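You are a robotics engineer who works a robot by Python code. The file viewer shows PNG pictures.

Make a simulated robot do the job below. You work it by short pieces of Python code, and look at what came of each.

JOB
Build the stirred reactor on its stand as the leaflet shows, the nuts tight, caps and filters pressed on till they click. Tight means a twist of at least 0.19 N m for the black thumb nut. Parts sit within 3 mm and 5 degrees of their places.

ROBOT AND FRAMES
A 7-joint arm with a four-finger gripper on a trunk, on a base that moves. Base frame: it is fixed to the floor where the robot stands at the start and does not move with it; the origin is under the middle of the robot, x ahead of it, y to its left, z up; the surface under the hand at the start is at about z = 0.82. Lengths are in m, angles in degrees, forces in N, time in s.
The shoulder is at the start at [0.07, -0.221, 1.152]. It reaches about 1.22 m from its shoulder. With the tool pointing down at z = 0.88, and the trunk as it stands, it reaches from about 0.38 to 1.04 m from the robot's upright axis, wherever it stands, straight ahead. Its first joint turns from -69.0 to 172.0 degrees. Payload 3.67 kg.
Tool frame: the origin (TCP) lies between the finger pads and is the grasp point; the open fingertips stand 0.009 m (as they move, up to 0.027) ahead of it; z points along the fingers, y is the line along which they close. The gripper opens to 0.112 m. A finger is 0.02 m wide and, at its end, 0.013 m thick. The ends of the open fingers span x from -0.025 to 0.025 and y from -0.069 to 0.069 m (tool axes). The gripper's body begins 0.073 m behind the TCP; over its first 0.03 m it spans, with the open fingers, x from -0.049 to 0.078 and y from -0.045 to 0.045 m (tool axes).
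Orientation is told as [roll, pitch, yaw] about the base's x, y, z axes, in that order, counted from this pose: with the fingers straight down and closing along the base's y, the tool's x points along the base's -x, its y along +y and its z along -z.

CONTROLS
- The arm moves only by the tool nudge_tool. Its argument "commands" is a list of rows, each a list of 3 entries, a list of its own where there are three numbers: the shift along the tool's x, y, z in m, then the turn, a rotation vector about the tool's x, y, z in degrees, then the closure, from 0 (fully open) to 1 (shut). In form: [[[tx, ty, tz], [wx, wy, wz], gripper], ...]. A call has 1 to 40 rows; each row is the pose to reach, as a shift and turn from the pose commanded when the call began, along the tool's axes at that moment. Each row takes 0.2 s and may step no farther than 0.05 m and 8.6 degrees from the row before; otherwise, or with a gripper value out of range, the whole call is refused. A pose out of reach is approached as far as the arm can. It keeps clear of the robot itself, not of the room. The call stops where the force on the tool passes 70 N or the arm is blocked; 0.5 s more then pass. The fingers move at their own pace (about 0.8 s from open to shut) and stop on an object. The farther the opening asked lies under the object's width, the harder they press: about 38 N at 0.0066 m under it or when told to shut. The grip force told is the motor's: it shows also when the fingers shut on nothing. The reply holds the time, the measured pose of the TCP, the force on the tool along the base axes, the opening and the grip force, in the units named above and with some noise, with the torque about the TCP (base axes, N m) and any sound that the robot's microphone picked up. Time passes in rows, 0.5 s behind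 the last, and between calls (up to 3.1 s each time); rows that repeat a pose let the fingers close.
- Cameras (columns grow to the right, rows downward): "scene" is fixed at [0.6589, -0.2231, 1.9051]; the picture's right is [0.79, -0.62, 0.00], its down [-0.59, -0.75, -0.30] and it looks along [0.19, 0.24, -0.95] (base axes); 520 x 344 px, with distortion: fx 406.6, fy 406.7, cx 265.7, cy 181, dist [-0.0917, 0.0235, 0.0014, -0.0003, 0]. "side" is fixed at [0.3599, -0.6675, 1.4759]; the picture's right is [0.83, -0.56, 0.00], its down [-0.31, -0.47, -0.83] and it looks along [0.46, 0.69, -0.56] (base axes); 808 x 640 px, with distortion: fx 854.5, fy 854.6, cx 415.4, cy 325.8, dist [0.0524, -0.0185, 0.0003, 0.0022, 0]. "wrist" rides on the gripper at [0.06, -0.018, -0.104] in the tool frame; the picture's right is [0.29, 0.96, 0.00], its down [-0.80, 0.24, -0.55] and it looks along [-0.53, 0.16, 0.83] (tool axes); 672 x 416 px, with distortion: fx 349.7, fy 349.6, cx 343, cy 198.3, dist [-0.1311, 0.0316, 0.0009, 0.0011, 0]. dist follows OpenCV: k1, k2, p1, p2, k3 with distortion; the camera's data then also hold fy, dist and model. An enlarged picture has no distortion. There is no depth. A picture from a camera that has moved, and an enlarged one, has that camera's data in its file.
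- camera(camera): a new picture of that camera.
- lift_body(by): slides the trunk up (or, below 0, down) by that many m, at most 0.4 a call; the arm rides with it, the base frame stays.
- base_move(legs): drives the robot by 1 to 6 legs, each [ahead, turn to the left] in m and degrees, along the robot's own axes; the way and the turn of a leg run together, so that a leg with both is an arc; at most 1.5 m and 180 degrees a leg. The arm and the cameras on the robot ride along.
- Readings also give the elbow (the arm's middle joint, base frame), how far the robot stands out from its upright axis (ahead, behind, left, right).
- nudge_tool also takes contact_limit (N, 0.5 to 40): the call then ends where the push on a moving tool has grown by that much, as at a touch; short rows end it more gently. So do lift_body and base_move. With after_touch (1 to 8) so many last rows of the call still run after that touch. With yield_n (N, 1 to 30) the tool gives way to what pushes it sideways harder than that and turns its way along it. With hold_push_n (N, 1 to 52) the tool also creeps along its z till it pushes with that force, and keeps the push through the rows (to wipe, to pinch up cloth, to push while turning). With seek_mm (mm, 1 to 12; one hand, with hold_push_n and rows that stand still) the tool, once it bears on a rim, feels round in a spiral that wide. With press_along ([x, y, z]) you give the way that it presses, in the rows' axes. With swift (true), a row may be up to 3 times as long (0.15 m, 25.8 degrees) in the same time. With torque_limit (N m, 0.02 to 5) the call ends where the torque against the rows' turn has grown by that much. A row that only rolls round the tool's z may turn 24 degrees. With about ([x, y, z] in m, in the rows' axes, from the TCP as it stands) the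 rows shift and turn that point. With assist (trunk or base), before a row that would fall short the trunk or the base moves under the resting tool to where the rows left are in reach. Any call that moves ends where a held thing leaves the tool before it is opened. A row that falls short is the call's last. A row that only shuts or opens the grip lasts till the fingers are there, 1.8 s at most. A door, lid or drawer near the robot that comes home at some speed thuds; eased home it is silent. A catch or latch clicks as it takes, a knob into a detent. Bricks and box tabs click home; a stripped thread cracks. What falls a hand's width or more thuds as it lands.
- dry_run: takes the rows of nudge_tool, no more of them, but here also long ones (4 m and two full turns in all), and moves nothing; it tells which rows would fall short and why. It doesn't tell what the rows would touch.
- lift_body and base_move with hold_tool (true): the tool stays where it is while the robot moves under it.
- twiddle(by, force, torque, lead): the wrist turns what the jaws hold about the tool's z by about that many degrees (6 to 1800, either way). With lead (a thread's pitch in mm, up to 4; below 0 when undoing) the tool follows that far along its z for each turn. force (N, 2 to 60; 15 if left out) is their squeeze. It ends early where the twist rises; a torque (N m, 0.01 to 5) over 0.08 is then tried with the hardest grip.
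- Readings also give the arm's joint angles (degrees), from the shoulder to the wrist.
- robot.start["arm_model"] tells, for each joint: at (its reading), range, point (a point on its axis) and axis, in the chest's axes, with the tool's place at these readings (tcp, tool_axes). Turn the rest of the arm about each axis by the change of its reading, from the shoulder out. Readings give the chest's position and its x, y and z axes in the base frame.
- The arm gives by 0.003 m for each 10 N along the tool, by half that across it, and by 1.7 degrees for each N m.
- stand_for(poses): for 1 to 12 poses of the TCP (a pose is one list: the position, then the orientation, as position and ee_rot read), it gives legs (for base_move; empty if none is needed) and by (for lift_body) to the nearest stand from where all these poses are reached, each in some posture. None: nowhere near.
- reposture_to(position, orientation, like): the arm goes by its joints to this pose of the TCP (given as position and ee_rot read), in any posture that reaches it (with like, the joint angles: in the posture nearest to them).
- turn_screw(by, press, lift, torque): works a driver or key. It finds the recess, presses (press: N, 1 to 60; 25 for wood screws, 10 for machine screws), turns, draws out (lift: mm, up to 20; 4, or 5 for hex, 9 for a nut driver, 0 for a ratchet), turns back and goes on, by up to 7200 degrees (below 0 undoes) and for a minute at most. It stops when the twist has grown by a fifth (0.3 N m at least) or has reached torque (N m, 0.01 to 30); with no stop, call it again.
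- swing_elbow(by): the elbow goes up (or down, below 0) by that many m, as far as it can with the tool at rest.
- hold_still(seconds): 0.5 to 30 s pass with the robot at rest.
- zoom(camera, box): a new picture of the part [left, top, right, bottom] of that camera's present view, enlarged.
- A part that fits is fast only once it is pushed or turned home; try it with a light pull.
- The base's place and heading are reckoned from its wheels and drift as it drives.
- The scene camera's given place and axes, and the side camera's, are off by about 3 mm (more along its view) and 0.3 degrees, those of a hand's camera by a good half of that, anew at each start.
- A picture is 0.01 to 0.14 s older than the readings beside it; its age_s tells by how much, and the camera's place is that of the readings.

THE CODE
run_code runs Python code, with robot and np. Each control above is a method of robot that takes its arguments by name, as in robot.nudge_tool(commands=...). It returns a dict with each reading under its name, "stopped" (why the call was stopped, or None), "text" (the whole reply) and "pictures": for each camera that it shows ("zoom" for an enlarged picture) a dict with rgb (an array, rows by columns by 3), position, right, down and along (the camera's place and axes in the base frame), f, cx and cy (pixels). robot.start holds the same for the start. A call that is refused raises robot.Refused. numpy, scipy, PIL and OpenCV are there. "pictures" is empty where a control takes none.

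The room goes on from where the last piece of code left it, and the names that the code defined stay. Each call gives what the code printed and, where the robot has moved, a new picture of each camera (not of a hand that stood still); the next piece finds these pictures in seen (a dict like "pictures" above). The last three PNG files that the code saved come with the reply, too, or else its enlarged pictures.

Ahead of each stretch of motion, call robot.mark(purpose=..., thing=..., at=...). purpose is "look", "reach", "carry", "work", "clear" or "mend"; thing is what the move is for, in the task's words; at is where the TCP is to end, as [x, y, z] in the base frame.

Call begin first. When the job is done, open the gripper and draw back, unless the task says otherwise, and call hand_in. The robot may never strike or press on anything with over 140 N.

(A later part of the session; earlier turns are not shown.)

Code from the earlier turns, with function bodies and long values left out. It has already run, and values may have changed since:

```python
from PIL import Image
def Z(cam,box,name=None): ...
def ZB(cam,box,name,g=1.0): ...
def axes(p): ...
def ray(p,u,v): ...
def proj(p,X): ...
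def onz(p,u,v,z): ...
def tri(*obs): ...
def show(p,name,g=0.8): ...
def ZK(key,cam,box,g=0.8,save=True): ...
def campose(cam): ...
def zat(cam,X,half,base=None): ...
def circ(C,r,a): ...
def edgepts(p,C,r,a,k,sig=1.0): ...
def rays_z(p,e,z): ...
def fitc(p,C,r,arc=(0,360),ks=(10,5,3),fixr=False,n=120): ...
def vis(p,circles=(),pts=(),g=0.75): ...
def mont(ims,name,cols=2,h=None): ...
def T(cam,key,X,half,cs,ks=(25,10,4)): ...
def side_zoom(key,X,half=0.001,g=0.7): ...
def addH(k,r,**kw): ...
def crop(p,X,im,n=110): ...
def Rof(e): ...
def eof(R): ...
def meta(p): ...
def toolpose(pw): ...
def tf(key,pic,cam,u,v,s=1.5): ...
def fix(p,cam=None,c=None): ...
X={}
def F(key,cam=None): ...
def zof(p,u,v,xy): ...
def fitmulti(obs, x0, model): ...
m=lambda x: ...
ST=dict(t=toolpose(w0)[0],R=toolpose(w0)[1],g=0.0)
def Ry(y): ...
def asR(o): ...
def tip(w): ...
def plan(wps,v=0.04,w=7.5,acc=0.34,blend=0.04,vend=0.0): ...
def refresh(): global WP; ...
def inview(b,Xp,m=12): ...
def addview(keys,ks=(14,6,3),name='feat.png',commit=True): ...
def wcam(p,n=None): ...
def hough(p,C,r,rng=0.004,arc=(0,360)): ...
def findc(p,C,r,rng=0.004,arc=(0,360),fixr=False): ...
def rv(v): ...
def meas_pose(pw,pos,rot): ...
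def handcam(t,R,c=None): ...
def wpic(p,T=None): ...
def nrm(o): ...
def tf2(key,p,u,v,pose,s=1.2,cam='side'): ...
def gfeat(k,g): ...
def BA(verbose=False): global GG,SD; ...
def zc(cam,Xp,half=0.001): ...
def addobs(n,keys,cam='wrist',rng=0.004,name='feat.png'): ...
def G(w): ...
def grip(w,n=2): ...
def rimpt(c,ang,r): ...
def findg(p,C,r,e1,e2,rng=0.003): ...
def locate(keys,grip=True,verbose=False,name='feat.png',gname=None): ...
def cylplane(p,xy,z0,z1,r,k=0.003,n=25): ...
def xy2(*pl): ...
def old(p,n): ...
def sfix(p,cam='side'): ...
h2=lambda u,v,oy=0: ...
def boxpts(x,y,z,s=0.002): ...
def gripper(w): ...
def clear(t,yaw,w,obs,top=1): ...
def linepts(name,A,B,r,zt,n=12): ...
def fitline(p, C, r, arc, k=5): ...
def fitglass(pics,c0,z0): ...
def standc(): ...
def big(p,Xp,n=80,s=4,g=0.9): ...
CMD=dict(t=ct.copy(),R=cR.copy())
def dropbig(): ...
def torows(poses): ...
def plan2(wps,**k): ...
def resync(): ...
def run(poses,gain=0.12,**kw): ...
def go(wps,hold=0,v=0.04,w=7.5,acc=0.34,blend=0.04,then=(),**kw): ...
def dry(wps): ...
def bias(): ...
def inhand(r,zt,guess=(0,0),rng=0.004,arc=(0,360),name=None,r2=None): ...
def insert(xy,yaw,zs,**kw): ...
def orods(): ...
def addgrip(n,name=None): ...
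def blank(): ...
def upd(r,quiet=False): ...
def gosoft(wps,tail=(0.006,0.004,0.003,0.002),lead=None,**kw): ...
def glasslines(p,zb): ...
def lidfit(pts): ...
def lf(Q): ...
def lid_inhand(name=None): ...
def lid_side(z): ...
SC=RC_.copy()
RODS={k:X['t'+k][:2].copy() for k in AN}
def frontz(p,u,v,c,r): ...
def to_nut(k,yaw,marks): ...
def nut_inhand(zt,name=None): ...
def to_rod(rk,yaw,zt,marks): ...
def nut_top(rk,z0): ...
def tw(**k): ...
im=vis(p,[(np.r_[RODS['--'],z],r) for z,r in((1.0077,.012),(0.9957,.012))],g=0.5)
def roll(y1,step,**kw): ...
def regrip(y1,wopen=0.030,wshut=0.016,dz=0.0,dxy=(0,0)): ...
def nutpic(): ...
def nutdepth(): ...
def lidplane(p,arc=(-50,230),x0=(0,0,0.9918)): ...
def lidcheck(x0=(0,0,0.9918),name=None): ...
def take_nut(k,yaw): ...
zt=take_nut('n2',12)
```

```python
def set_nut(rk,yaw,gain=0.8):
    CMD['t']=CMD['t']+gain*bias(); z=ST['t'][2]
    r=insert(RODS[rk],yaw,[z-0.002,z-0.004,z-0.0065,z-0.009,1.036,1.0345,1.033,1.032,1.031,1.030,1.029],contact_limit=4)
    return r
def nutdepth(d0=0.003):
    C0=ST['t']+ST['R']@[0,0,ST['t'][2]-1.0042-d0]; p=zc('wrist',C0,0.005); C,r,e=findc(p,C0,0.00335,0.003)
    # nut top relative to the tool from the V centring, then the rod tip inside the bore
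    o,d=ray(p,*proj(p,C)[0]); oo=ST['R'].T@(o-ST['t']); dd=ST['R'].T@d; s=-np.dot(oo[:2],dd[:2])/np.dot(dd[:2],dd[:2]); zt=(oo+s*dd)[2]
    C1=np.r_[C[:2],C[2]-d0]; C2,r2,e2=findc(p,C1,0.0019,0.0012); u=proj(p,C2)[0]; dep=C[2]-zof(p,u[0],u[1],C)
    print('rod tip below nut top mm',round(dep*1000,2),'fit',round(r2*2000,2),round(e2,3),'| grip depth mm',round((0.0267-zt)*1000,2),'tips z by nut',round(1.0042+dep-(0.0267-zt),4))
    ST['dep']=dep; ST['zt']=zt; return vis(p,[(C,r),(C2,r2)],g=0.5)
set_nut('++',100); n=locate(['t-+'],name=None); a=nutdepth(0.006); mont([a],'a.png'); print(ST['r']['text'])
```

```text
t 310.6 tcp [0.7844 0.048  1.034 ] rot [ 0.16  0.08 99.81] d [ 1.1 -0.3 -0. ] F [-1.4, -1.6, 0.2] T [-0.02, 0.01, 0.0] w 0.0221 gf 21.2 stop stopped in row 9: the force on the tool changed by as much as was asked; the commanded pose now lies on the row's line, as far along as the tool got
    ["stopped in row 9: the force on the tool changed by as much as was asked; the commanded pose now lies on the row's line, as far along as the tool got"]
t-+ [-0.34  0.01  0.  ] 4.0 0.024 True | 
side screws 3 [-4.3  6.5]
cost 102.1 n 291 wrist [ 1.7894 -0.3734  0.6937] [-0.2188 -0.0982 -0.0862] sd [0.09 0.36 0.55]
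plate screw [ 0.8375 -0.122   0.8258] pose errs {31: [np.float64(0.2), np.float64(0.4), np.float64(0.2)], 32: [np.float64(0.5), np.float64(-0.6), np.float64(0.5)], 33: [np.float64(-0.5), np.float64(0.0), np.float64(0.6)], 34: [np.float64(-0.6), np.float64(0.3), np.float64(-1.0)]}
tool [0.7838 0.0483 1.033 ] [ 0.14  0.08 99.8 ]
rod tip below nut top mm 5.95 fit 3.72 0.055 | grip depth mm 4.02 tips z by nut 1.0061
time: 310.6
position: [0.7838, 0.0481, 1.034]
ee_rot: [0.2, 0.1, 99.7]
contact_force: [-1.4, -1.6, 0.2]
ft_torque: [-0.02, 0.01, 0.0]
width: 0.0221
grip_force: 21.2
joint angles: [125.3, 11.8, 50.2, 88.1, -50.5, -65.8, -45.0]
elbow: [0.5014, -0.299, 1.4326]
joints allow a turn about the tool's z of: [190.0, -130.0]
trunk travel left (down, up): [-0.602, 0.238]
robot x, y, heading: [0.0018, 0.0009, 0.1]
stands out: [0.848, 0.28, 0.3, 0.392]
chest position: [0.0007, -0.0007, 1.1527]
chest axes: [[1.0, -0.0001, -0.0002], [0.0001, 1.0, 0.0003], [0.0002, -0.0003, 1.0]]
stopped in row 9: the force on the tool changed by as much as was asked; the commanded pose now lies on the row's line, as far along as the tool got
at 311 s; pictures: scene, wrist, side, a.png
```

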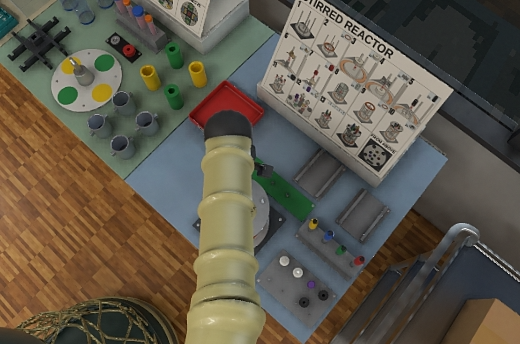

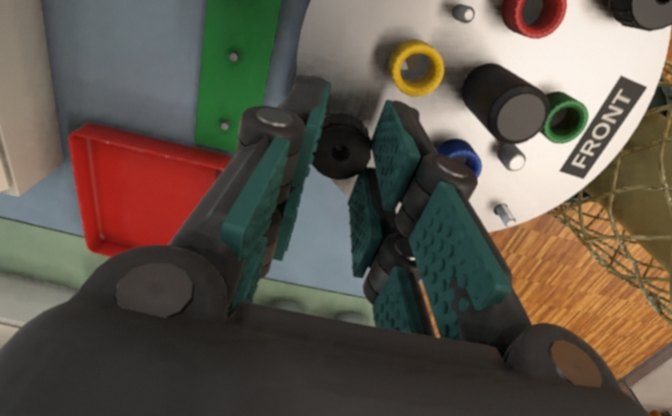

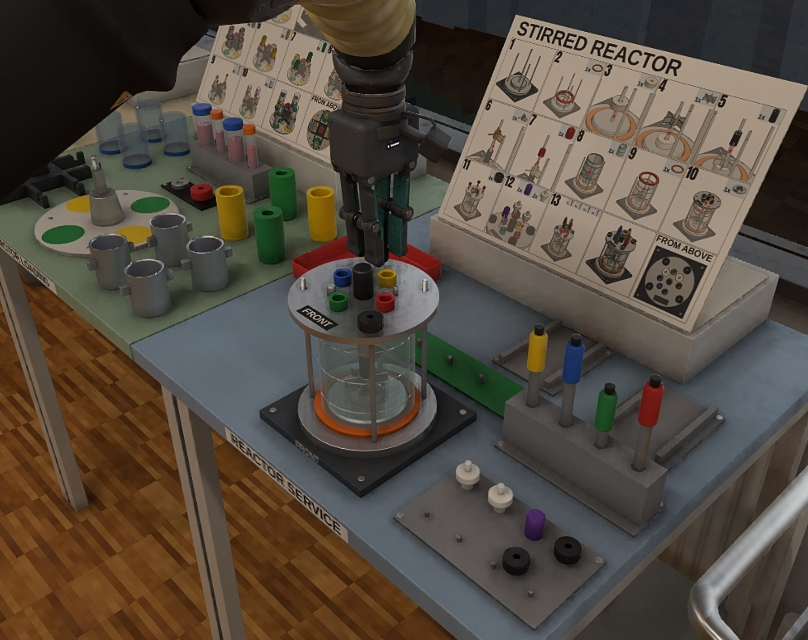

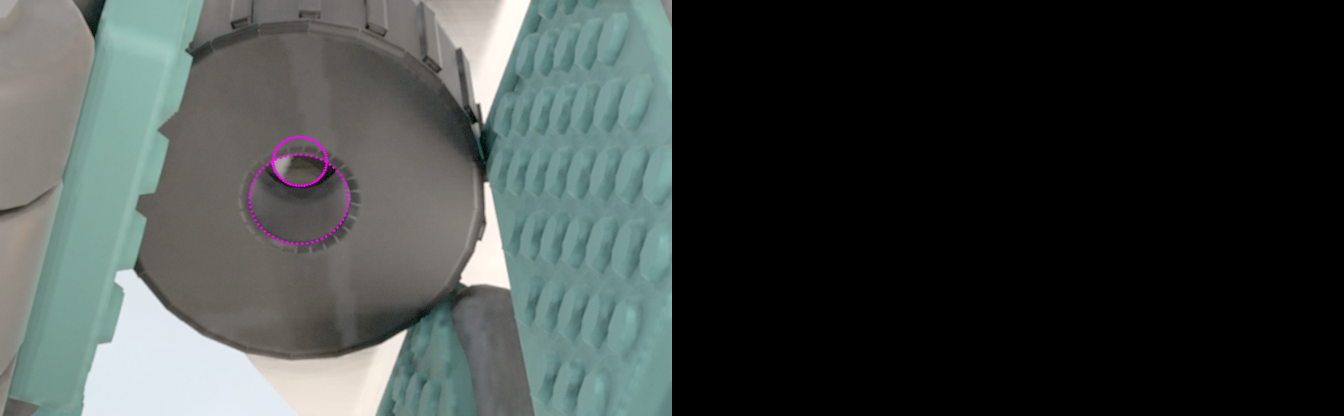

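```python
def ease(d,step):
    N=1
    while True:
        k=np.arange(N); st=np.minimum(np.minimum((k+1)*0.5,(N-k)*0.4),1.0)
        if st.sum()*step>=abs(d): break
        N+=1
    return np.cumsum(st)/st.sum()
def turn(d,step=22,dz=0.0,**kw):
    """clockwise from above by d degrees, sinking by dz"""
    y0=eof(ST['R'])[2]; j0=ST['r']['joint angles'][6]
    rows=[[[0,0,float(dz*s)],[0,0,float(d*s)],ST['g']] for s in ease(d,step)]
    r=robot.nudge_tool(commands=rows,**kw); upd(r); done=d
    if r['stopped']:
        done=r['joint angles'][6]-j0; e=((y0-eof(ST['R'])[2]-done)+180)%360-180; done+=e
    CMD['t']=CMD['t']+CMD['R']@[0,0,dz*done/d]; CMD['R']=CMD['R']@rv(np.radians([0,0,done])); return done
def back(d,wopen=0.030,wshut=0.018,shift=(0,0,0)):
    s_=CMD['R'].T@np.array(shift,float); go_,gs=G(wopen),G(wshut)
    rows=[[[0,0,0],[0,0,0],go_]]+[[[float(v) for v in s_*s],[0,0,float(-d*s)],go_] for s in ease(d,23.5)]
    rows+=[[rows[-1][0],rows[-1][1],go_],[rows[-1][0],rows[-1][1],gs]]
    r=robot.nudge_tool(commands=rows); upd(r); ST['g']=gs
    CMD['t']=CMD['t']+np.array(shift); CMD['R']=CMD['R']@rv(np.radians([0,0,-d]))
robot.mark(purpose='work',thing='black thumb nut',at=[*RODS['++'],1.032])
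CMD['t']=ST['t'].copy()
tot=turn(186,dz=0.0005,torque_limit=0.15); a=nutdepth(0.0055)
if not ST['r']['stopped']:
    back(280); b=nutdepth(0.0055); tot+=turn(280,dz=0.0004,torque_limit=0.15); c_=nutdepth(0.0047); mont([a,b,c_],'a.png')
print(tot,ST['r']['joint angles'])
```

```text
t 313.0 tcp [0.7833 0.0476 1.0319] rot [ -0.06  -0.23 -86.28] d [ 0.2 -0.6  0.1] F [-1.8, 0.9, 3.0] T [-0.04, -0.01, 0.0] w 0.0221 gf 21.2 stop None
rod tip below nut top mm 5.43 fit 3.61 0.052 | grip depth mm 4.12 tips z by nut 1.0055
t 317.4 tcp [0.7844 0.048  1.0314] rot [   0.04   -0.23 -165.79] d [ 2.3  0.7 -0.1] F [-1.5, 1.6, -0.1] T [0.0, 0.01, -0.01] w 0.0222 gf 22.5 stop None
    ['mean force: [-0.32, 0.97, -0.07]']
rod tip below nut top mm 5.37 fit 3.55 0.093 | grip depth mm 4.79 tips z by nut 1.0048
t 321.3 tcp [0.7833 0.0487 1.0314] rot [ -0.08  -0.07 -86.07] d [ 0.5 -0.9 -0.6] F [-2.8, 2.1, 2.8] T [0.05, 0.15, -0.03] w 0.0222 gf 22.2 stop None
rod tip below nut top mm 4.76 fit 3.77 0.058 | grip depth mm 4.67 tips z by nut 1.0043
466 [141.4, -13.7, 15.6, 88.2, 0.8, -51.3, 106.2]
at 321 s; pictures: scene, wrist, side, a.png
```

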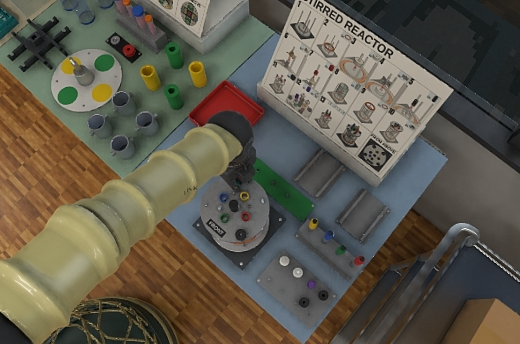

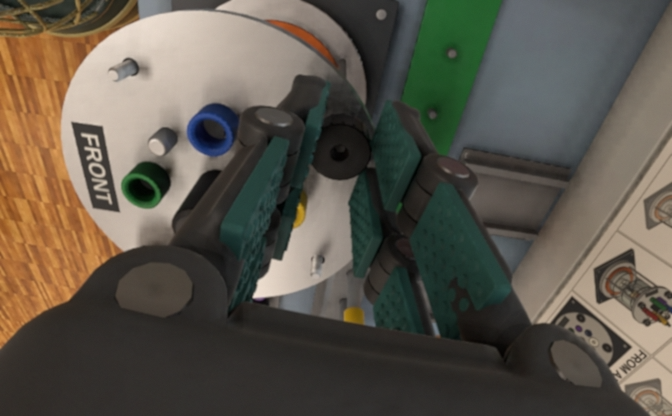

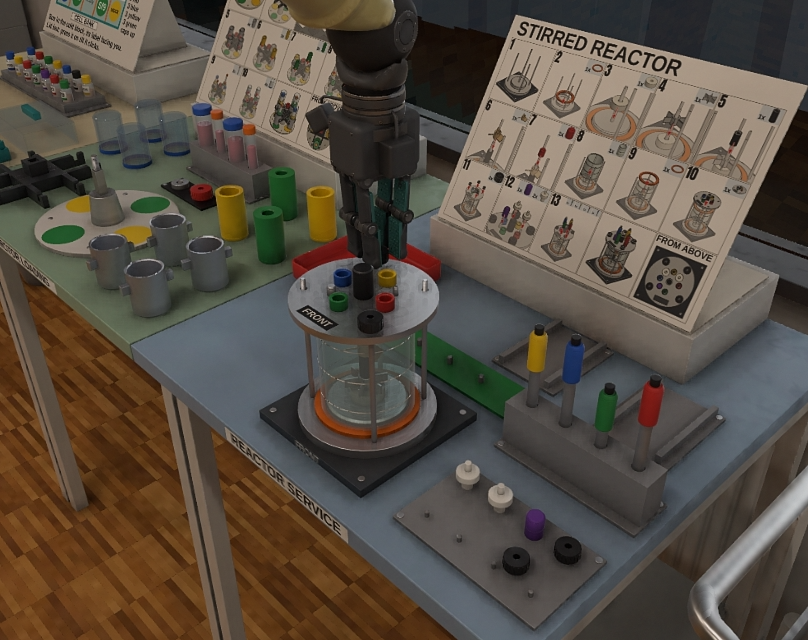

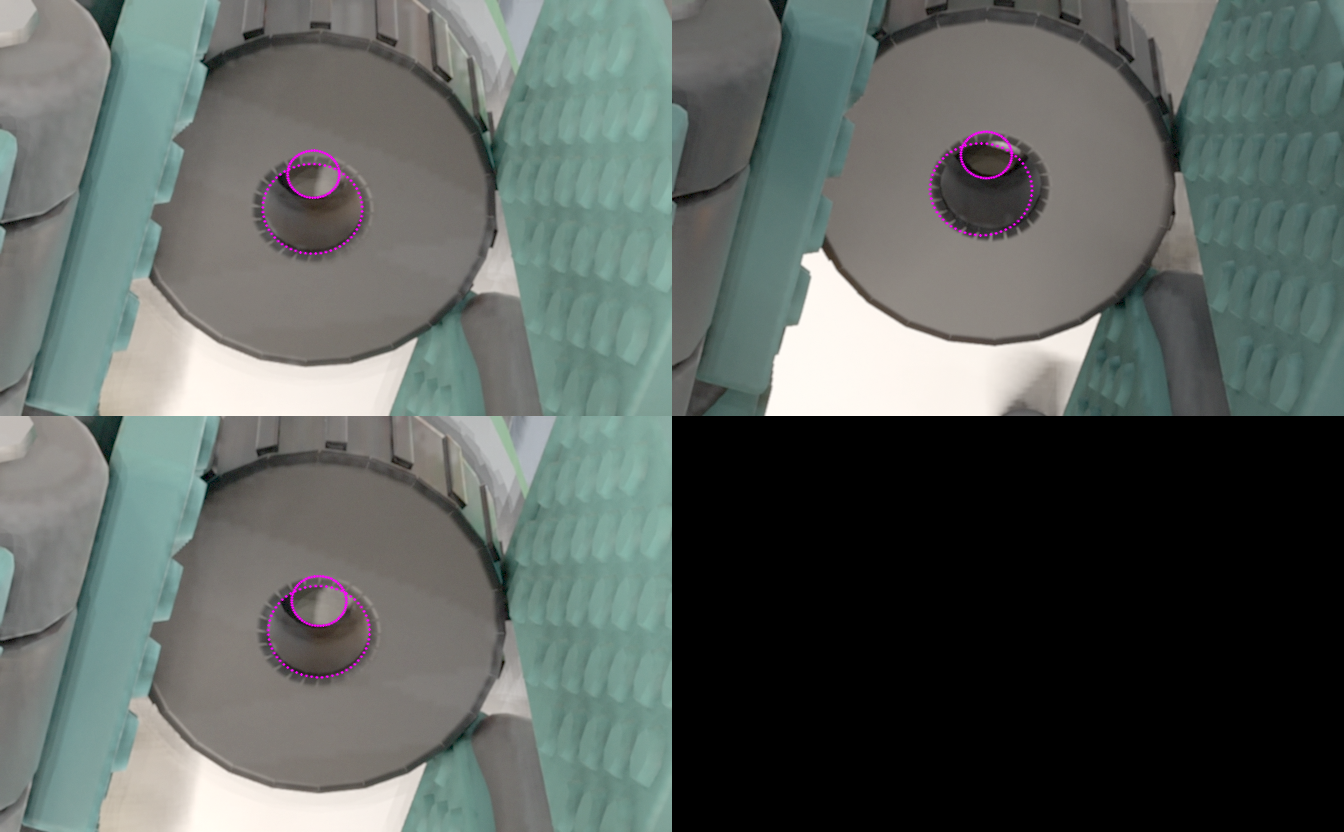

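```python
def back(d,wopen=0.030,wshut=0.018,shift=(0,0,0)):
    s_=[float(v) for v in CMD['R'].T@np.array(shift,float)]; go_,gs=G(wopen),G(wshut)
    rows=[[[0,0,0],[0,0,0],go_]]+[[s_,[0,0,float(-d*s)],go_] for s in ease(d,23.5)]
    rows+=[[rows[-1][0],rows[-1][1],go_],[rows[-1][0],rows[-1][1],gs]]
    r=robot.nudge_tool(commands=rows); upd(r); ST['g']=gs
    CMD['t']=CMD['t']+np.array(shift); CMD['R']=CMD['R']@rv(np.radians([0,0,-d]))
back(270,shift=(0,0,0.0012)); b=nutdepth(0.0047); tot+=turn(270,dz=0.0,torque_limit=0.15); c_=nutdepth(0.004); mont([b,c_],'a.png')
print(tot,ST['r']['joint angles']); lidcheck()
```

```text
t 326.1 tcp [0.7833 0.0477 1.0329] rot [   0.2    -0.13 -175.99] d [ 1.5 -0.8 -0.3] F [-1.7, 1.1, -0.2] T [0.01, -0.01, -0.03] w 0.0222 gf 22.1 stop None
    ['mean force: [-0.18, 0.96, -0.03]']
rod tip below nut top mm 4.52 fit 3.71 0.055 | grip depth mm 3.22 tips z by nut 1.0055
t 329.3 tcp [0.7842 0.0481 1.0318] rot [ -0.32   0.02 -86.32] d [ 2.7  1.  -1. ] F [-2.7, 2.5, -0.1] T [0.1, 0.06, 0.03] w 0.0222 gf 21.8 stop None
rod tip below nut top mm 3.91 fit 3.74 0.06 | grip depth mm 3.16 tips z by nut 1.0049
736 [141.3, -13.3, 15.9, 88.0, 0.3, -51.6, 106.9]
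lid tilt deg (up toward +x,+y) [ 0.0915 -0.08  ] centre z 0.9920082115150329 res px 0.2618723531149524 {'--': 0.992, '-+': 0.9919, '+-': 0.9921, '++': 0.992}
at 329 s; pictures: scene, wrist, side, a.png
```

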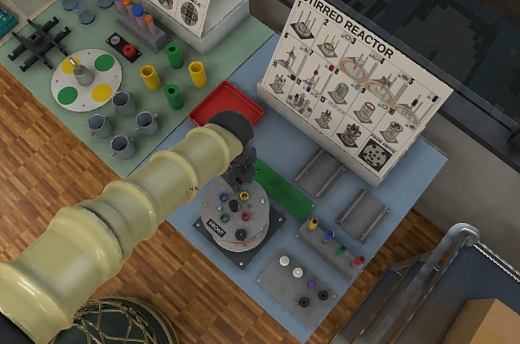

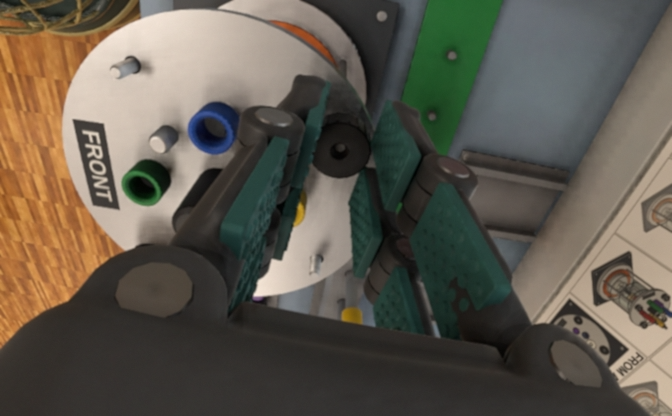

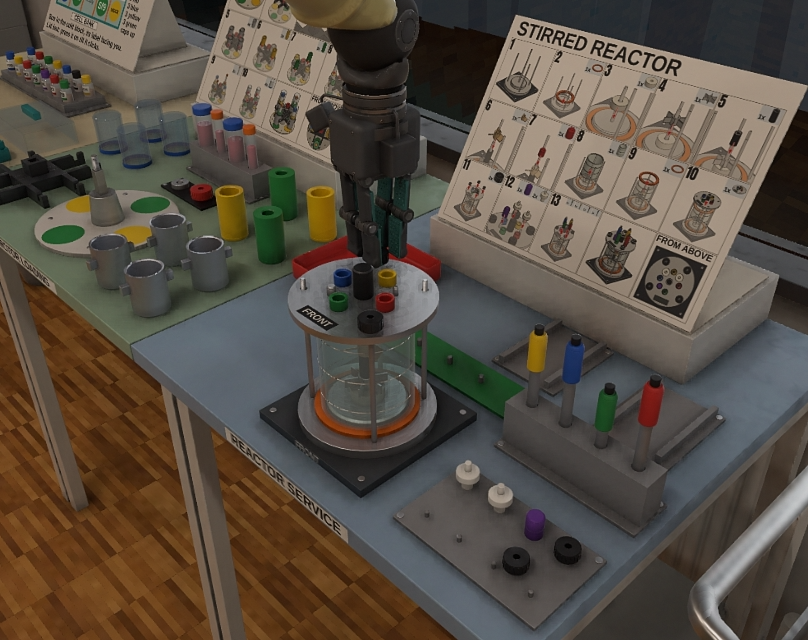

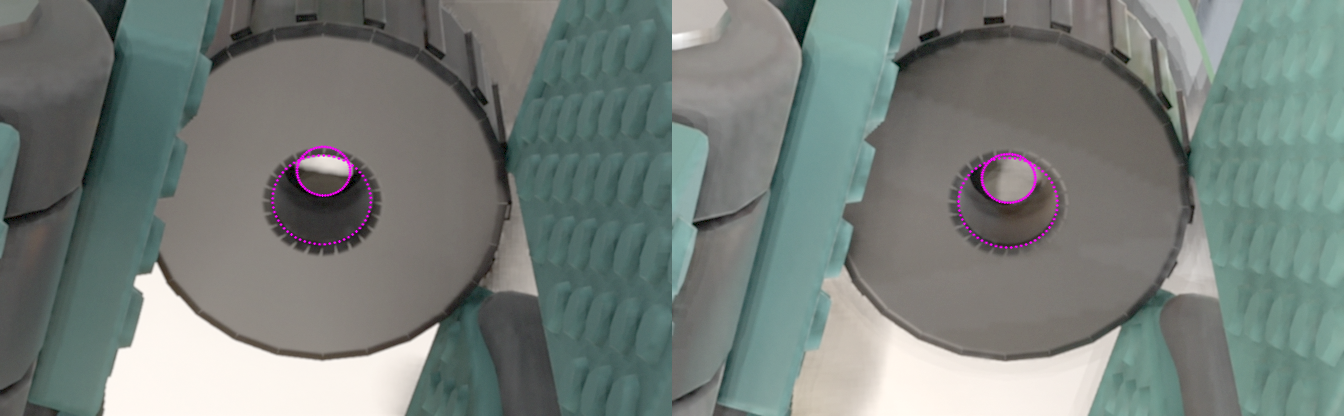

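```python
import inspect
print(ST['t'],eof(ST['R']),ST['w'],ST['g'],CMD['t'],eof(CMD['R']))
```

```text
[0.7842 0.0481 1.0318] [ -0.3186   0.0173 -86.3165] 0.0222 0.8421052631578948 [0.7838 0.0483 1.0333] [  0.   0. -86.]
at 329 s; pictures: none, as the robot has not moved
```

```python
print(ST['r']['joint angles'])
am=robot.start['arm_model']
print([ (j['range']) for j in (am['joints'] if isinstance(am,dict) and 'joints' in am else am)])
print(ST['r']['text'])
im=nutdepth(0.0039); Image.fromarray(im).save('a.png')
```

```text
[141.3, -13.3, 15.9, 88.0, 0.3, -51.6, 106.9]
Traceback (most recent call last):
  File "code111", line 3, in <module>
    print([ (j['range']) for j in (am['joints'] if isinstance(am,dict) and 'joints' in am else am)])
             ~^^^^^^^^^
TypeError: string indices must be integers, not 'str'
at 329 s; pictures: none, as the robot has not moved
```

```python
print(am)
print(ST['r']['text'])
im=nutdepth(0.0039); Image.fromarray(im).save('a.png')
```

```text
{'at': [164.12, -2.41, 11.45, 101.21, -0.94, -62.76, 12.1], 'range': [[-66.0, 170.0], [-23.0, 147.0], [-147.0, 147.0], [2.0, 144.0], [-164.0, 164.0], [-115.0, 115.0], [-172.0, 172.0]], 'point': [[0.0698, -0.1359, 0.0001], [0.0698, -0.2212, 0.0001], [0.1125, -0.2146, 0.1501], [0.2463, -0.192, 0.4898], [0.3963, -0.1604, 0.452], [0.6801, -0.0996, 0.3026], [0.6801, -0.0996, 0.2476]], 'axis': [[0.0, -1.0, 0.0002], [0.9619, -0.0001, -0.2734], [0.2732, 0.0423, 0.961], [-0.2023, 0.9792, 0.0144], [0.8694, 0.1863, -0.4576], [0.2097, -0.9778, 0.0002], [0.0002, -0.0002, -1.0]], 'slides': [False, False, False, False, False, False, False], 'tcp': [0.6801, -0.0996, 0.0811], 'tool_axes': [[-1.0, 0.0, -0.0002], [0.0, 1.0, -0.0002], [0.0002, -0.0002, -1.0]]}
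time: 329.3
position: [0.7829, 0.0476, 1.0323]
ee_rot: [-0.4, 0.1, -86.3]
contact_force: [-2.7, 2.5, -0.1]
ft_torque: [0.1, 0.06, 0.03]
width: 0.0222
grip_force: 21.8
joint angles: [141.3, -13.3, 15.9, 88.0, 0.3, -51.6, 106.9]
elbow: [0.41, -0.0909, 1.5242]
joints allow a turn about the tool's z of: [0.0, -320.0]
trunk travel left (down, up): [-0.601, 0.239]
robot x, y, heading: [0.0018, 0.0008, 0.1]
stands out: [0.851, 0.28, 0.3, 0.302]
chest position: [0.0008, 0.0011, 1.1533]
chest axes: [[1.0, -0.0001, 0.0], [0.0001, 1.0, -0.0003], [0.0, 0.0003, 1.0]]
rod tip below nut top mm 4.18 fit 3.91 0.023 | grip depth mm 3.1 tips z by nut 1.0053
at 329 s; pictures: a.png
```

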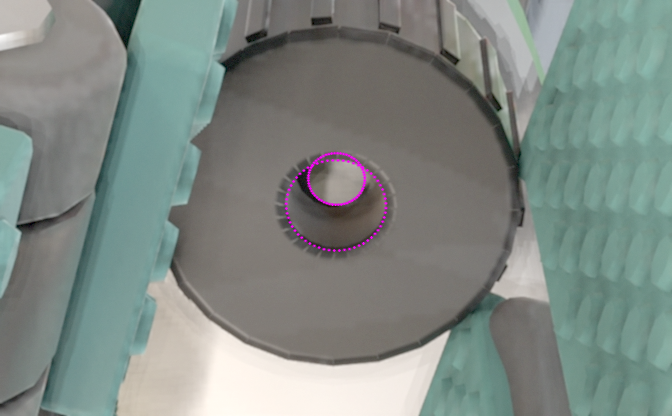

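```python
robot.mark(purpose='work',thing='black thumb nut',at=[*RODS['++'],1.032])
back(270,shift=(0,0,-0.0002))
print(ST['r']['ft_torque'],ST['t'])
d=turn(270,step=16,dz=0.0003,torque_limit=0.12)
print(d); print(ST['r']['text'])
im=nutdepth(0.0034); Image.fromarray(im).save('a.png')
print(lidcheck(name='b.png'))
```

```text
t 333.5 tcp [0.7847 0.0492 1.0324] rot [   0.19   -0.1  -175.73] d [-0.2 -1.6 -0.3] F [-1.2, 0.8, 0.9] T [-0.02, 0.0, 0.02] w 0.0222 gf 22.0 stop None
    ['mean force: [0.01, 0.31, 0.98]']
[-0.02, 0.0, 0.02] [0.7847 0.0492 1.0324]
t 337.8 tcp [0.7839 0.0487 1.032 ] rot [ -0.09   0.06 -86.06] d [ 1.2 -1.3  0.7] F [-1.4, 0.6, -0.4] T [0.0, 0.05, 0.01] w 0.0222 gf 21.5 stop None
270
time: 337.8
position: [0.7833, 0.0493, 1.0317]
ee_rot: [-0.1, 0.1, -86.1]
contact_force: [-1.4, 0.6, -0.4]
ft_torque: [0.0, 0.05, 0.01]
width: 0.0222
grip_force: 21.5
joint angles: [141.3, -12.9, 16.4, 88.1, -0.6, -51.5, 107.2]
elbow: [0.4143, -0.0947, 1.5216]
joints allow a turn about the tool's z of: [10.0, -320.0]
trunk travel left (down, up): [-0.601, 0.239]
robot x, y, heading: [0.0018, 0.0008, 0.1]
stands out: [0.85, 0.28, 0.3, 0.302]
chest position: [0.0001, 0.001, 1.1517]
chest axes: [[1.0, -0.0001, 0.0], [0.0001, 1.0, 0.0002], [0.0, -0.0002, 1.0]]
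rod tip below nut top mm 3.43 fit 3.92 0.024 | grip depth mm 2.89 tips z by nut 1.0047
lid tilt deg (up toward +x,+y) [ 0.0933 -0.0894] centre z 0.9919982353707372 res px 0.2607648676951615 {'--': 0.992, '-+': 0.9918, '+-': 0.9921, '++': 0.992}
[ 0.0016 -0.0016  0.992 ]
at 338 s; pictures: scene, wrist, side, a.png, b.png
```

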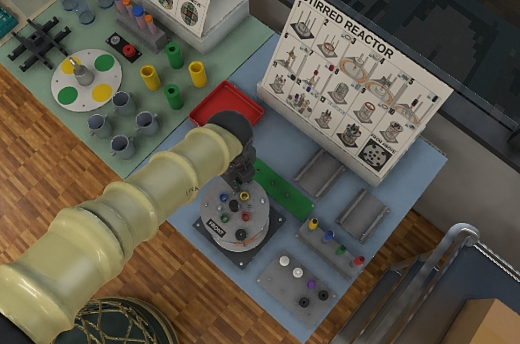

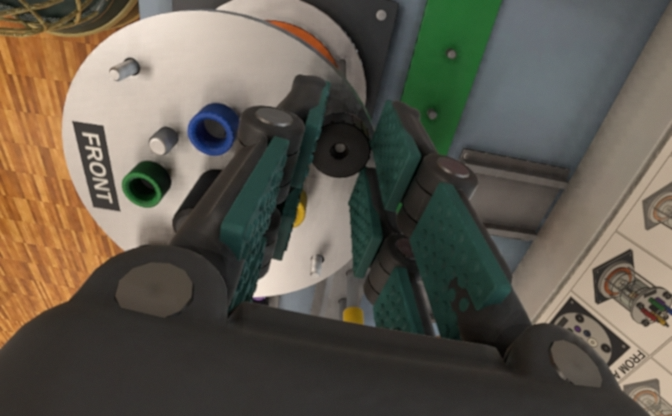

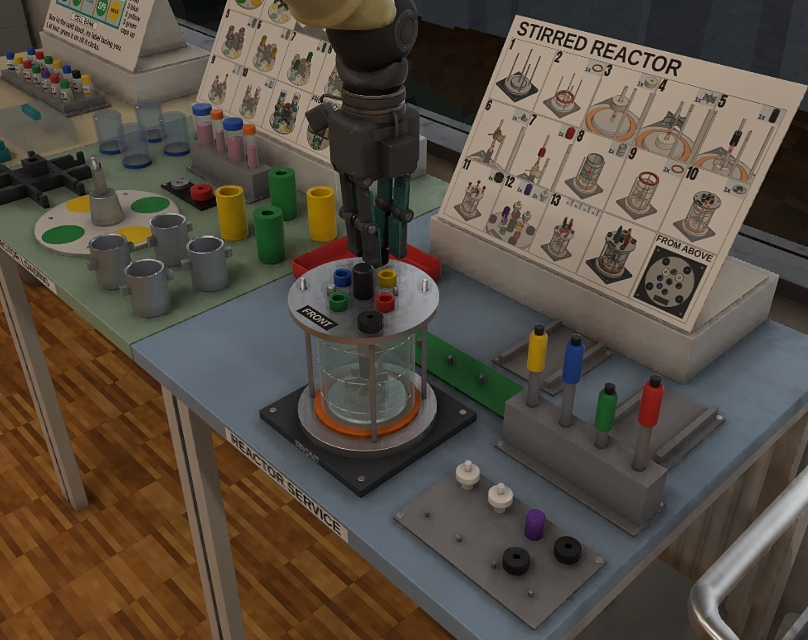

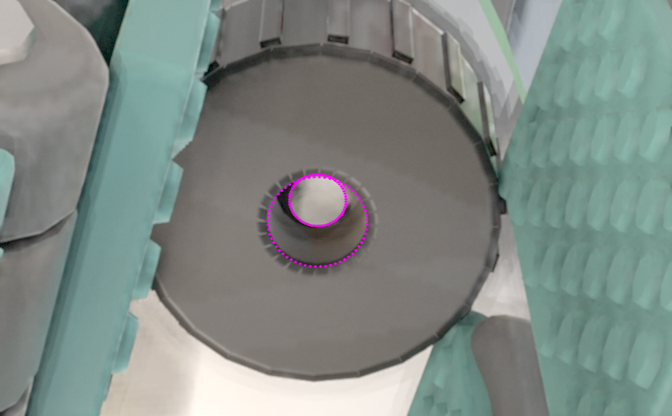

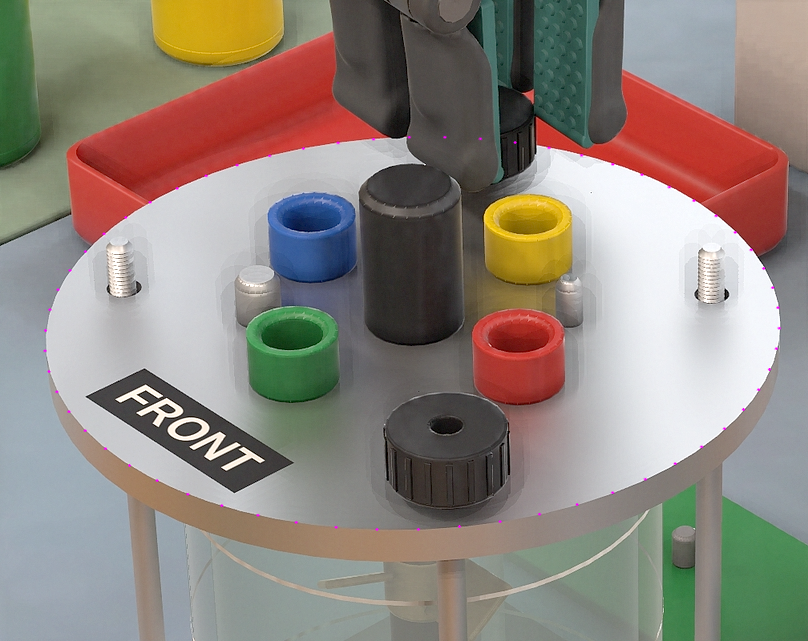

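```python
def tighten(d,step=3.0,lim=0.24,dz=0.0):
    y0=eof(ST['R'])[2]; j0=ST['r']['joint angles'][6]; n=int(min(40,np.ceil(d/step)))
    rows=[[[0,0,float(dz*(i+1)/n)],[0,0,float(d*(i+1)/n)],ST['g']] for i in range(n)]
    r=robot.nudge_tool(commands=rows,torque_limit=lim); upd(r); done=d
    if r['stopped']:
        done=r['joint angles'][6]-j0; e=((y0-eof(ST['R'])[2]-done)+180)%360-180; done+=e
    CMD['t']=CMD['t']+CMD['R']@[0,0,dz*done/d]; CMD['R']=CMD['R']@rv(np.radians([0,0,done]))
    print('turned',round(done,1),'|',r['stopped'],'|',[l for l in r['text'].split('\n') if 'torque' in l or 'heard' in l or 'twist' in l]); return done
back(150,shift=(0,0,0.0002))
T0=ST['r']['ft_torque']; print(T0,ST['t'])
d=tighten(150,step=3.8,lim=0.22)
print(ST['r']['text'])
im=nutdepth(0.0033); Image.fromarray(im).save('a.png')
print(lidcheck(name='b.png'))
```

```text
t 340.9 tcp [0.7829 0.0483 1.0316] rot [ 0.05  0.13 64.04] d [-1.2  0.4  0.5] F [1.8, -0.8, 2.0] T [-0.03, -0.03, 0.01] w 0.0222 gf 21.8 stop None
    ['mean force: [0.45, -0.24, 0.3]']
[-0.03, -0.03, 0.01] [0.7829 0.0483 1.0316]
t 348.6 tcp [0.7837 0.0481 1.0316] rot [  0.13   0.1  -26.71] d [-0.1 -0.8  1. ] F [-0.2, 0.9, -0.4] T [0.01, 0.05, -0.09] w 0.0222 gf 22.0 stop stopped in row 25: the torque grew by the amount asked; the commanded pose is now the measured one
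    ['stopped in row 25: the torque grew by the amount asked; the commanded pose is now the measured one']
turned 90.7 | stopped in row 25: the torque grew by the amount asked; the commanded pose is now the measured one | ['ft_torque: [0.01, 0.05, -0.09]', 'stopped in row 25: the torque grew by the amount asked; the commanded pose is now the measured one']
time: 348.6
position: [0.7838, 0.0485, 1.0311]
ee_rot: [0.1, 0.1, -26.7]
contact_force: [-0.2, 0.9, -0.4]
ft_torque: [0.01, 0.05, -0.09]
width: 0.0222
grip_force: 22.0
joint angles: [137.1, -2.7, 28.1, 88.2, -20.9, -53.5, 62.4]
elbow: [0.4443, -0.1795, 1.5096]
joints allow a turn about the tool's z of: [70.0, -260.0]
trunk travel left (down, up): [-0.601, 0.239]
robot x, y, heading: [0.0018, 0.0008, 0.1]
stands out: [0.853, 0.28, 0.3, 0.3]
chest position: [0.0002, 0.0011, 1.1521]
chest axes: [[1.0, -0.0003, -0.0002], [0.0003, 1.0, 0.0001], [0.0002, -0.0001, 1.0]]
stopped in row 25: the torque grew by the amount asked; the commanded pose is now the measured one
rod tip below nut top mm 3.26 fit 3.91 0.022 | grip depth mm 1.83 tips z by nut 1.0056
lid tilt deg (up toward +x,+y) [ 0.0485 -0.1831] centre z 0.9919702757153828 res px 0.5048162679983283 {'--': 0.9921, '-+': 0.9918, '+-': 0.9921, '++': 0.9919}
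[ 0.0008 -0.0032  0.992 ]
at 349 s; pictures: scene, wrist, side, a.png, b.png
```

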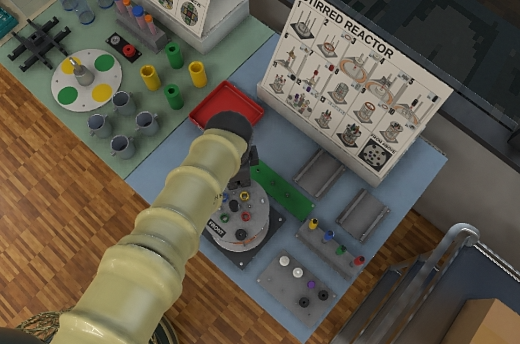

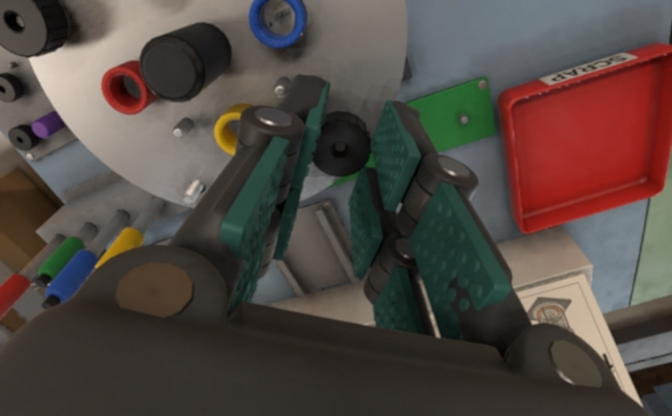

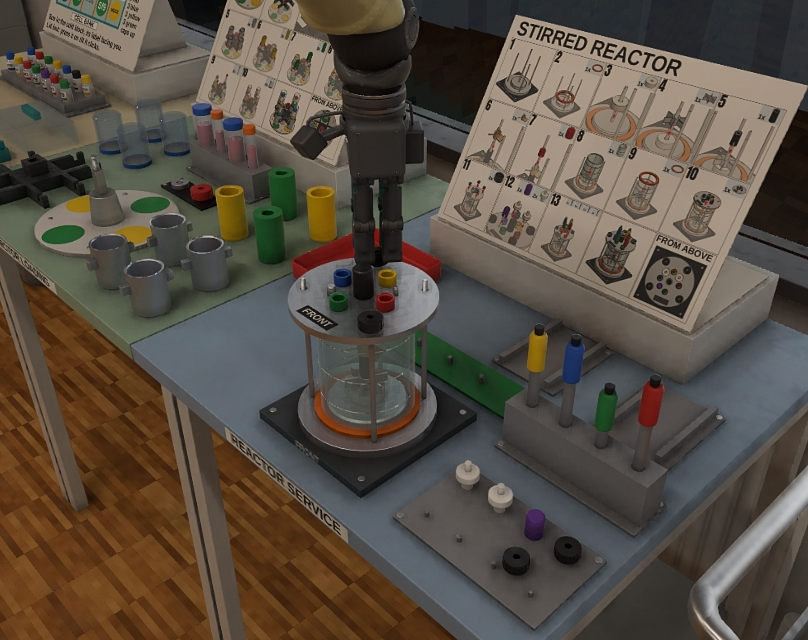

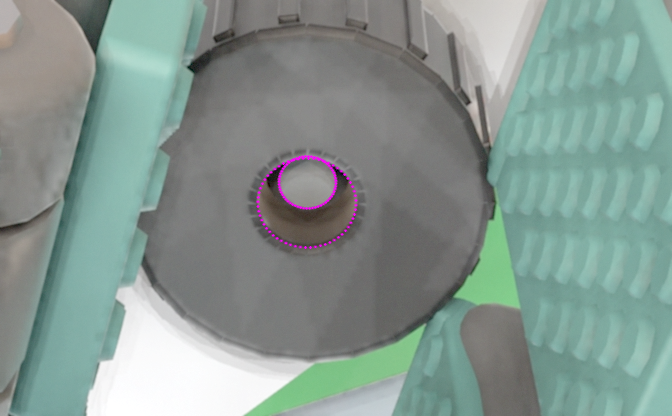

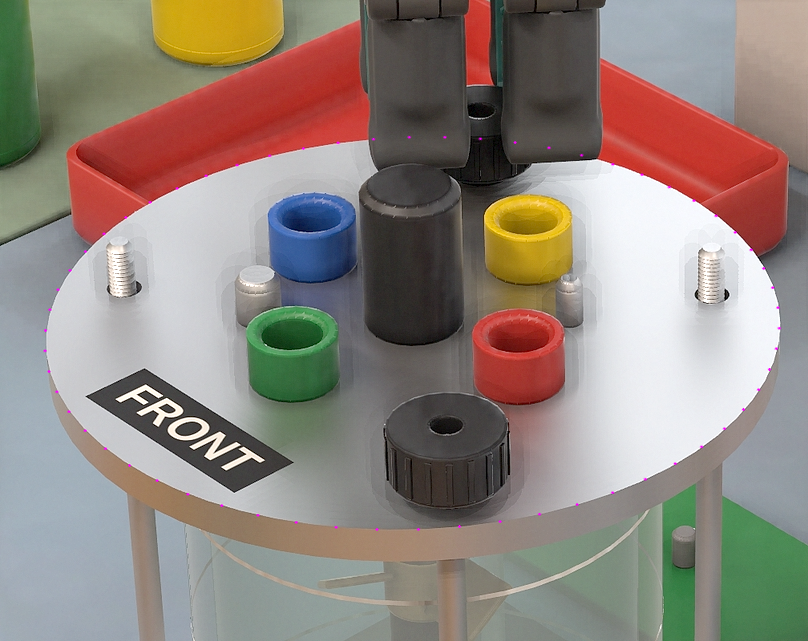

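```python
r=robot.camera(camera='wrist'); print([k for k in r.keys()]); print(r['text'][:400])
def nip(d,n=1,hold=1):
    rows=[[[0,0,0],[0,0,float(d*(i+1)/n)],ST['g']] for i in range(n)]; rows+=[rows[-1]]*hold
    r=robot.nudge_tool(commands=rows); upd(r); CMD['R']=CMD['R']@rv(np.radians([0,0,d])); return r
def nutang():
    p=zc('wrist',ST['t']+ST['R']@[0,0,0.024],0.016); return p
pa=nutang()
r=nip(5,2); print(r['text'])
pb=nutang()
Image.fromarray(np.hstack([vis(pa,g=0.5),vis(pb,g=0.5)])).save('a.png')
```

```text
['stopped', 'text', 'taken', 'pictures']
taken
t 349.5 tcp [0.7831 0.0478 1.0313] rot [  0.24   0.23 -30.87] d [-1.5 -1.2  0.4] F [-1.9, 0.5, 0.8] T [0.05, -0.01, 0.2] w 0.0222 gf 22.2 stop None
time: 349.5
position: [0.7839, 0.0484, 1.0311]
ee_rot: [0.2, 0.2, -30.9]
contact_force: [-1.9, 0.5, 0.8]
ft_torque: [0.05, -0.01, 0.2]
width: 0.0222
grip_force: 22.2
joint angles: [137.5, -3.3, 27.2, 88.3, -19.4, -53.2, 65.5]
elbow: [0.4451, -0.1767, 1.5128]
joints allow a turn about the tool's z of: [60.0, -270.0]
trunk travel left (down, up): [-0.601, 0.239]
robot x, y, heading: [0.0018, 0.0008, 0.1]
stands out: [0.853, 0.28, 0.3, 0.3]
chest position: [0.0003, 0.0012, 1.1521]
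chest axes: [[1.0, 0.0, -0.0003], [0.0, 1.0, 0.0001], [0.0003, -0.0001, 1.0]]
at 349 s; pictures: scene, wrist, side, a.png
```

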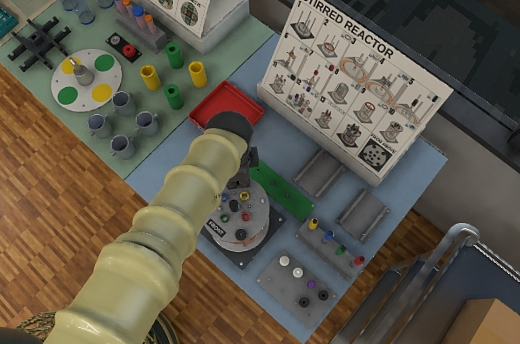

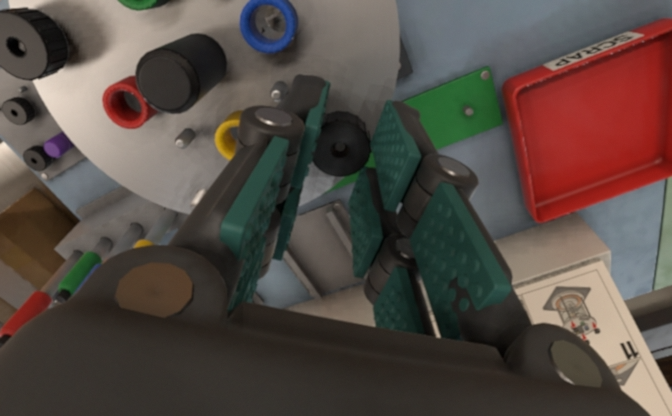

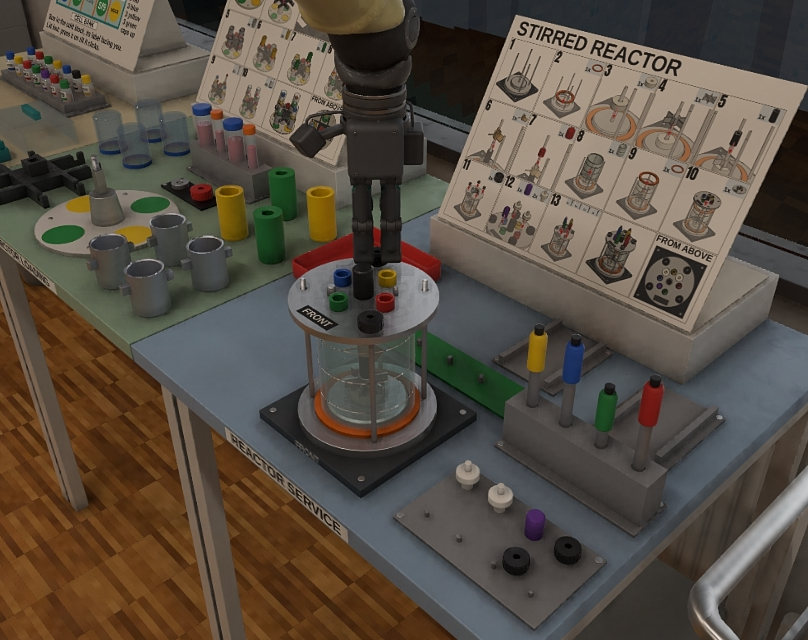

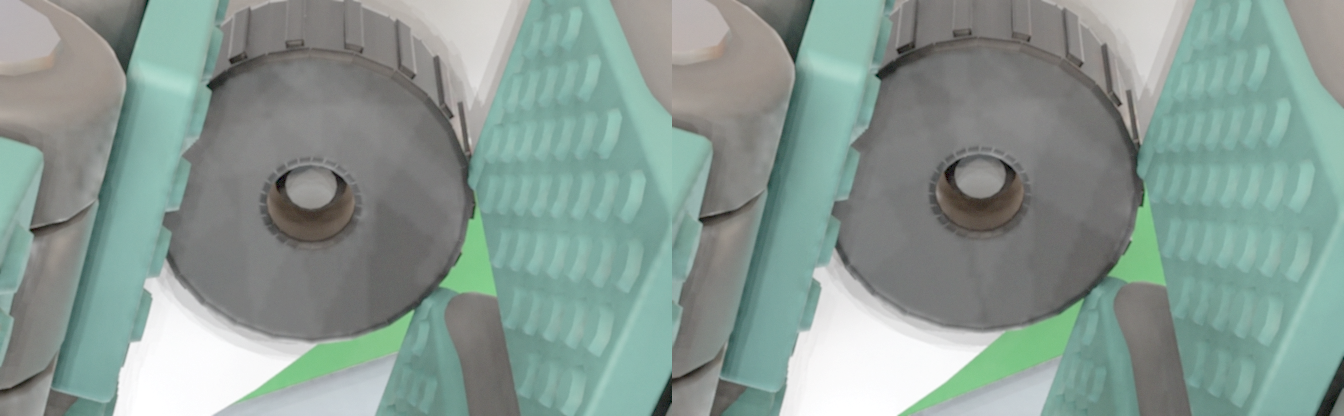

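```python
pa=pb
r=nip(8,3); print(r['ft_torque'],r['ee_rot'])
pb=nutang()
Image.fromarray(np.hstack([vis(pa,g=0.5),vis(pb,g=0.5)])).save('a.png')
```

```text
t 350.4 tcp [0.7829 0.0483 1.0323] rot [  0.01   0.02 -39.23] d [-0.3  0.2  0.8] F [-0.3, 2.2, -0.9] T [0.02, 0.07, 0.18] w 0.0222 gf 21.9 stop None
[0.02, 0.07, 0.18] [-0.1, 0.1, -39.2]
at 350 s; pictures: scene, wrist, side, a.png
```

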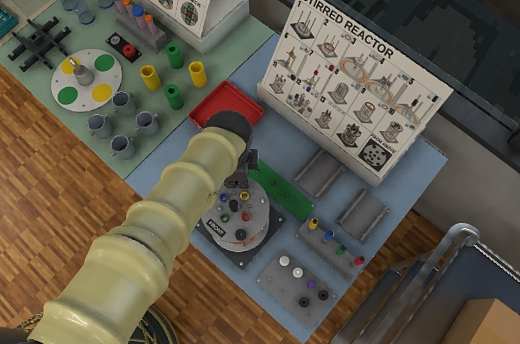

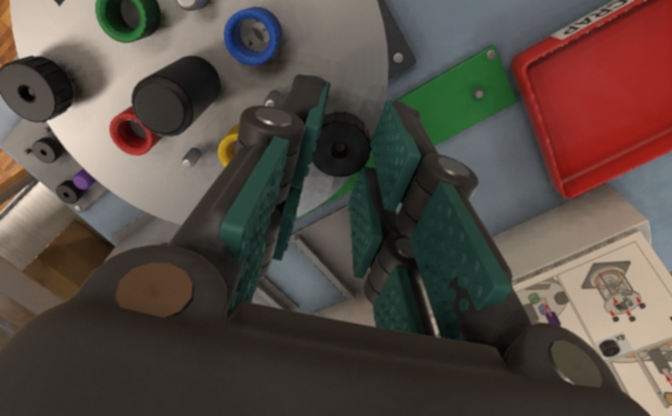

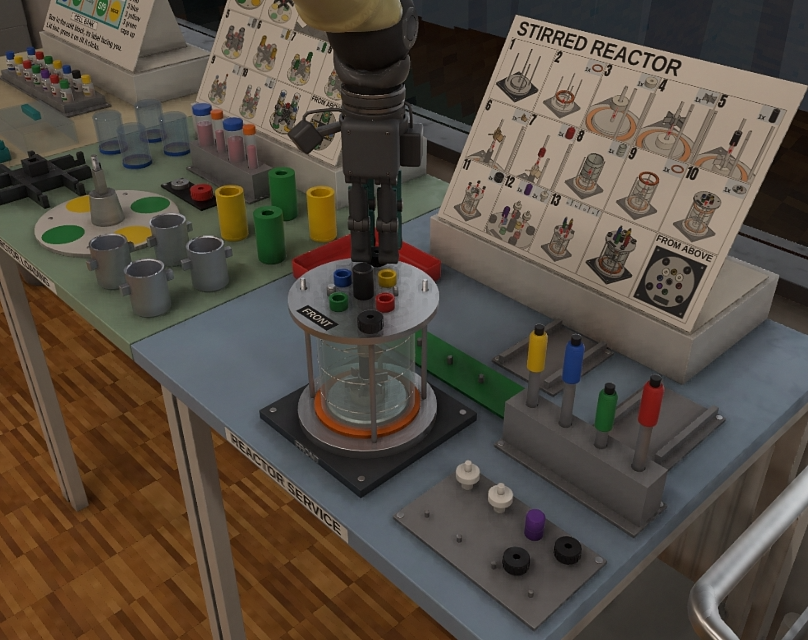

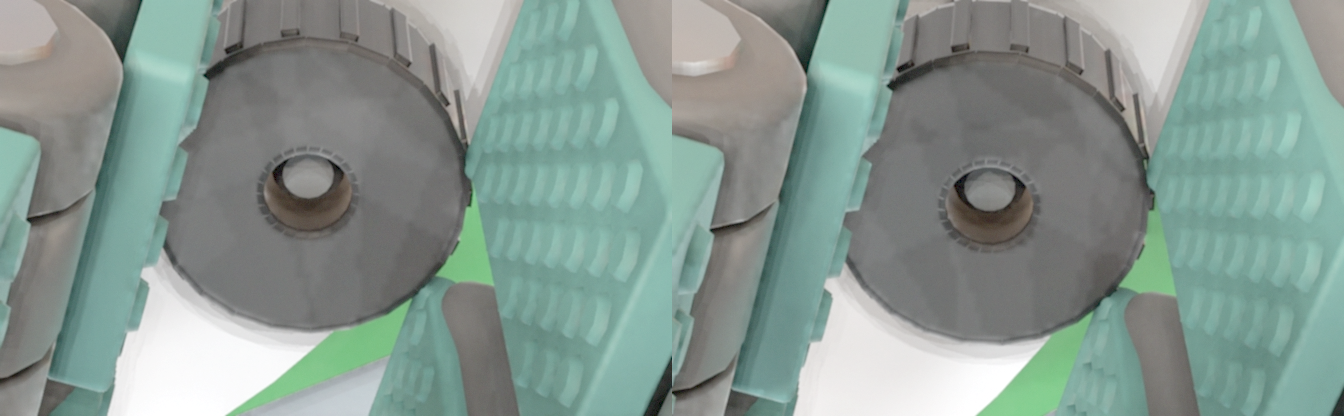

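```python
pa=pb
ST['g']=G(0.014)
rows=[[[0,0,0],[0,0,0],ST['g']]]+[[[0,0,0],[0,0,a],ST['g']] for a in(3,6,9,9)]
r=robot.nudge_tool(commands=rows); upd(r); CMD['R']=CMD['R']@rv(np.radians([0,0,9])); print(r['ft_torque'],r['ee_rot'],r['text'][-200:])
pb=nutang()
Image.fromarray(np.hstack([vis(pa,g=0.5),vis(pb,g=0.5)])).save('a.png')
```

```text
t 351.9 tcp [0.784  0.0481 1.0322] rot [  0.03  -0.14 -48.28] d [1.6 0.3 0.4] F [0.1, 3.2, 0.5] T [0.04, 0.03, 0.17] w 0.0221 gf 35.3 stop None
[0.04, 0.03, 0.17] [0.0, -0.1, -48.3] t x, y, heading: [0.0018, 0.0008, 0.1]
stands out: [0.852, 0.28, 0.3, 0.3]
chest position: [0.0001, 0.0013, 1.1521]
chest axes: [[1.0, 0.0001, -0.0001], [-0.0001, 1.0, -0.0001], [0.0001, 0.0001, 1.0]]
at 352 s; pictures: scene, wrist, side, a.png
```

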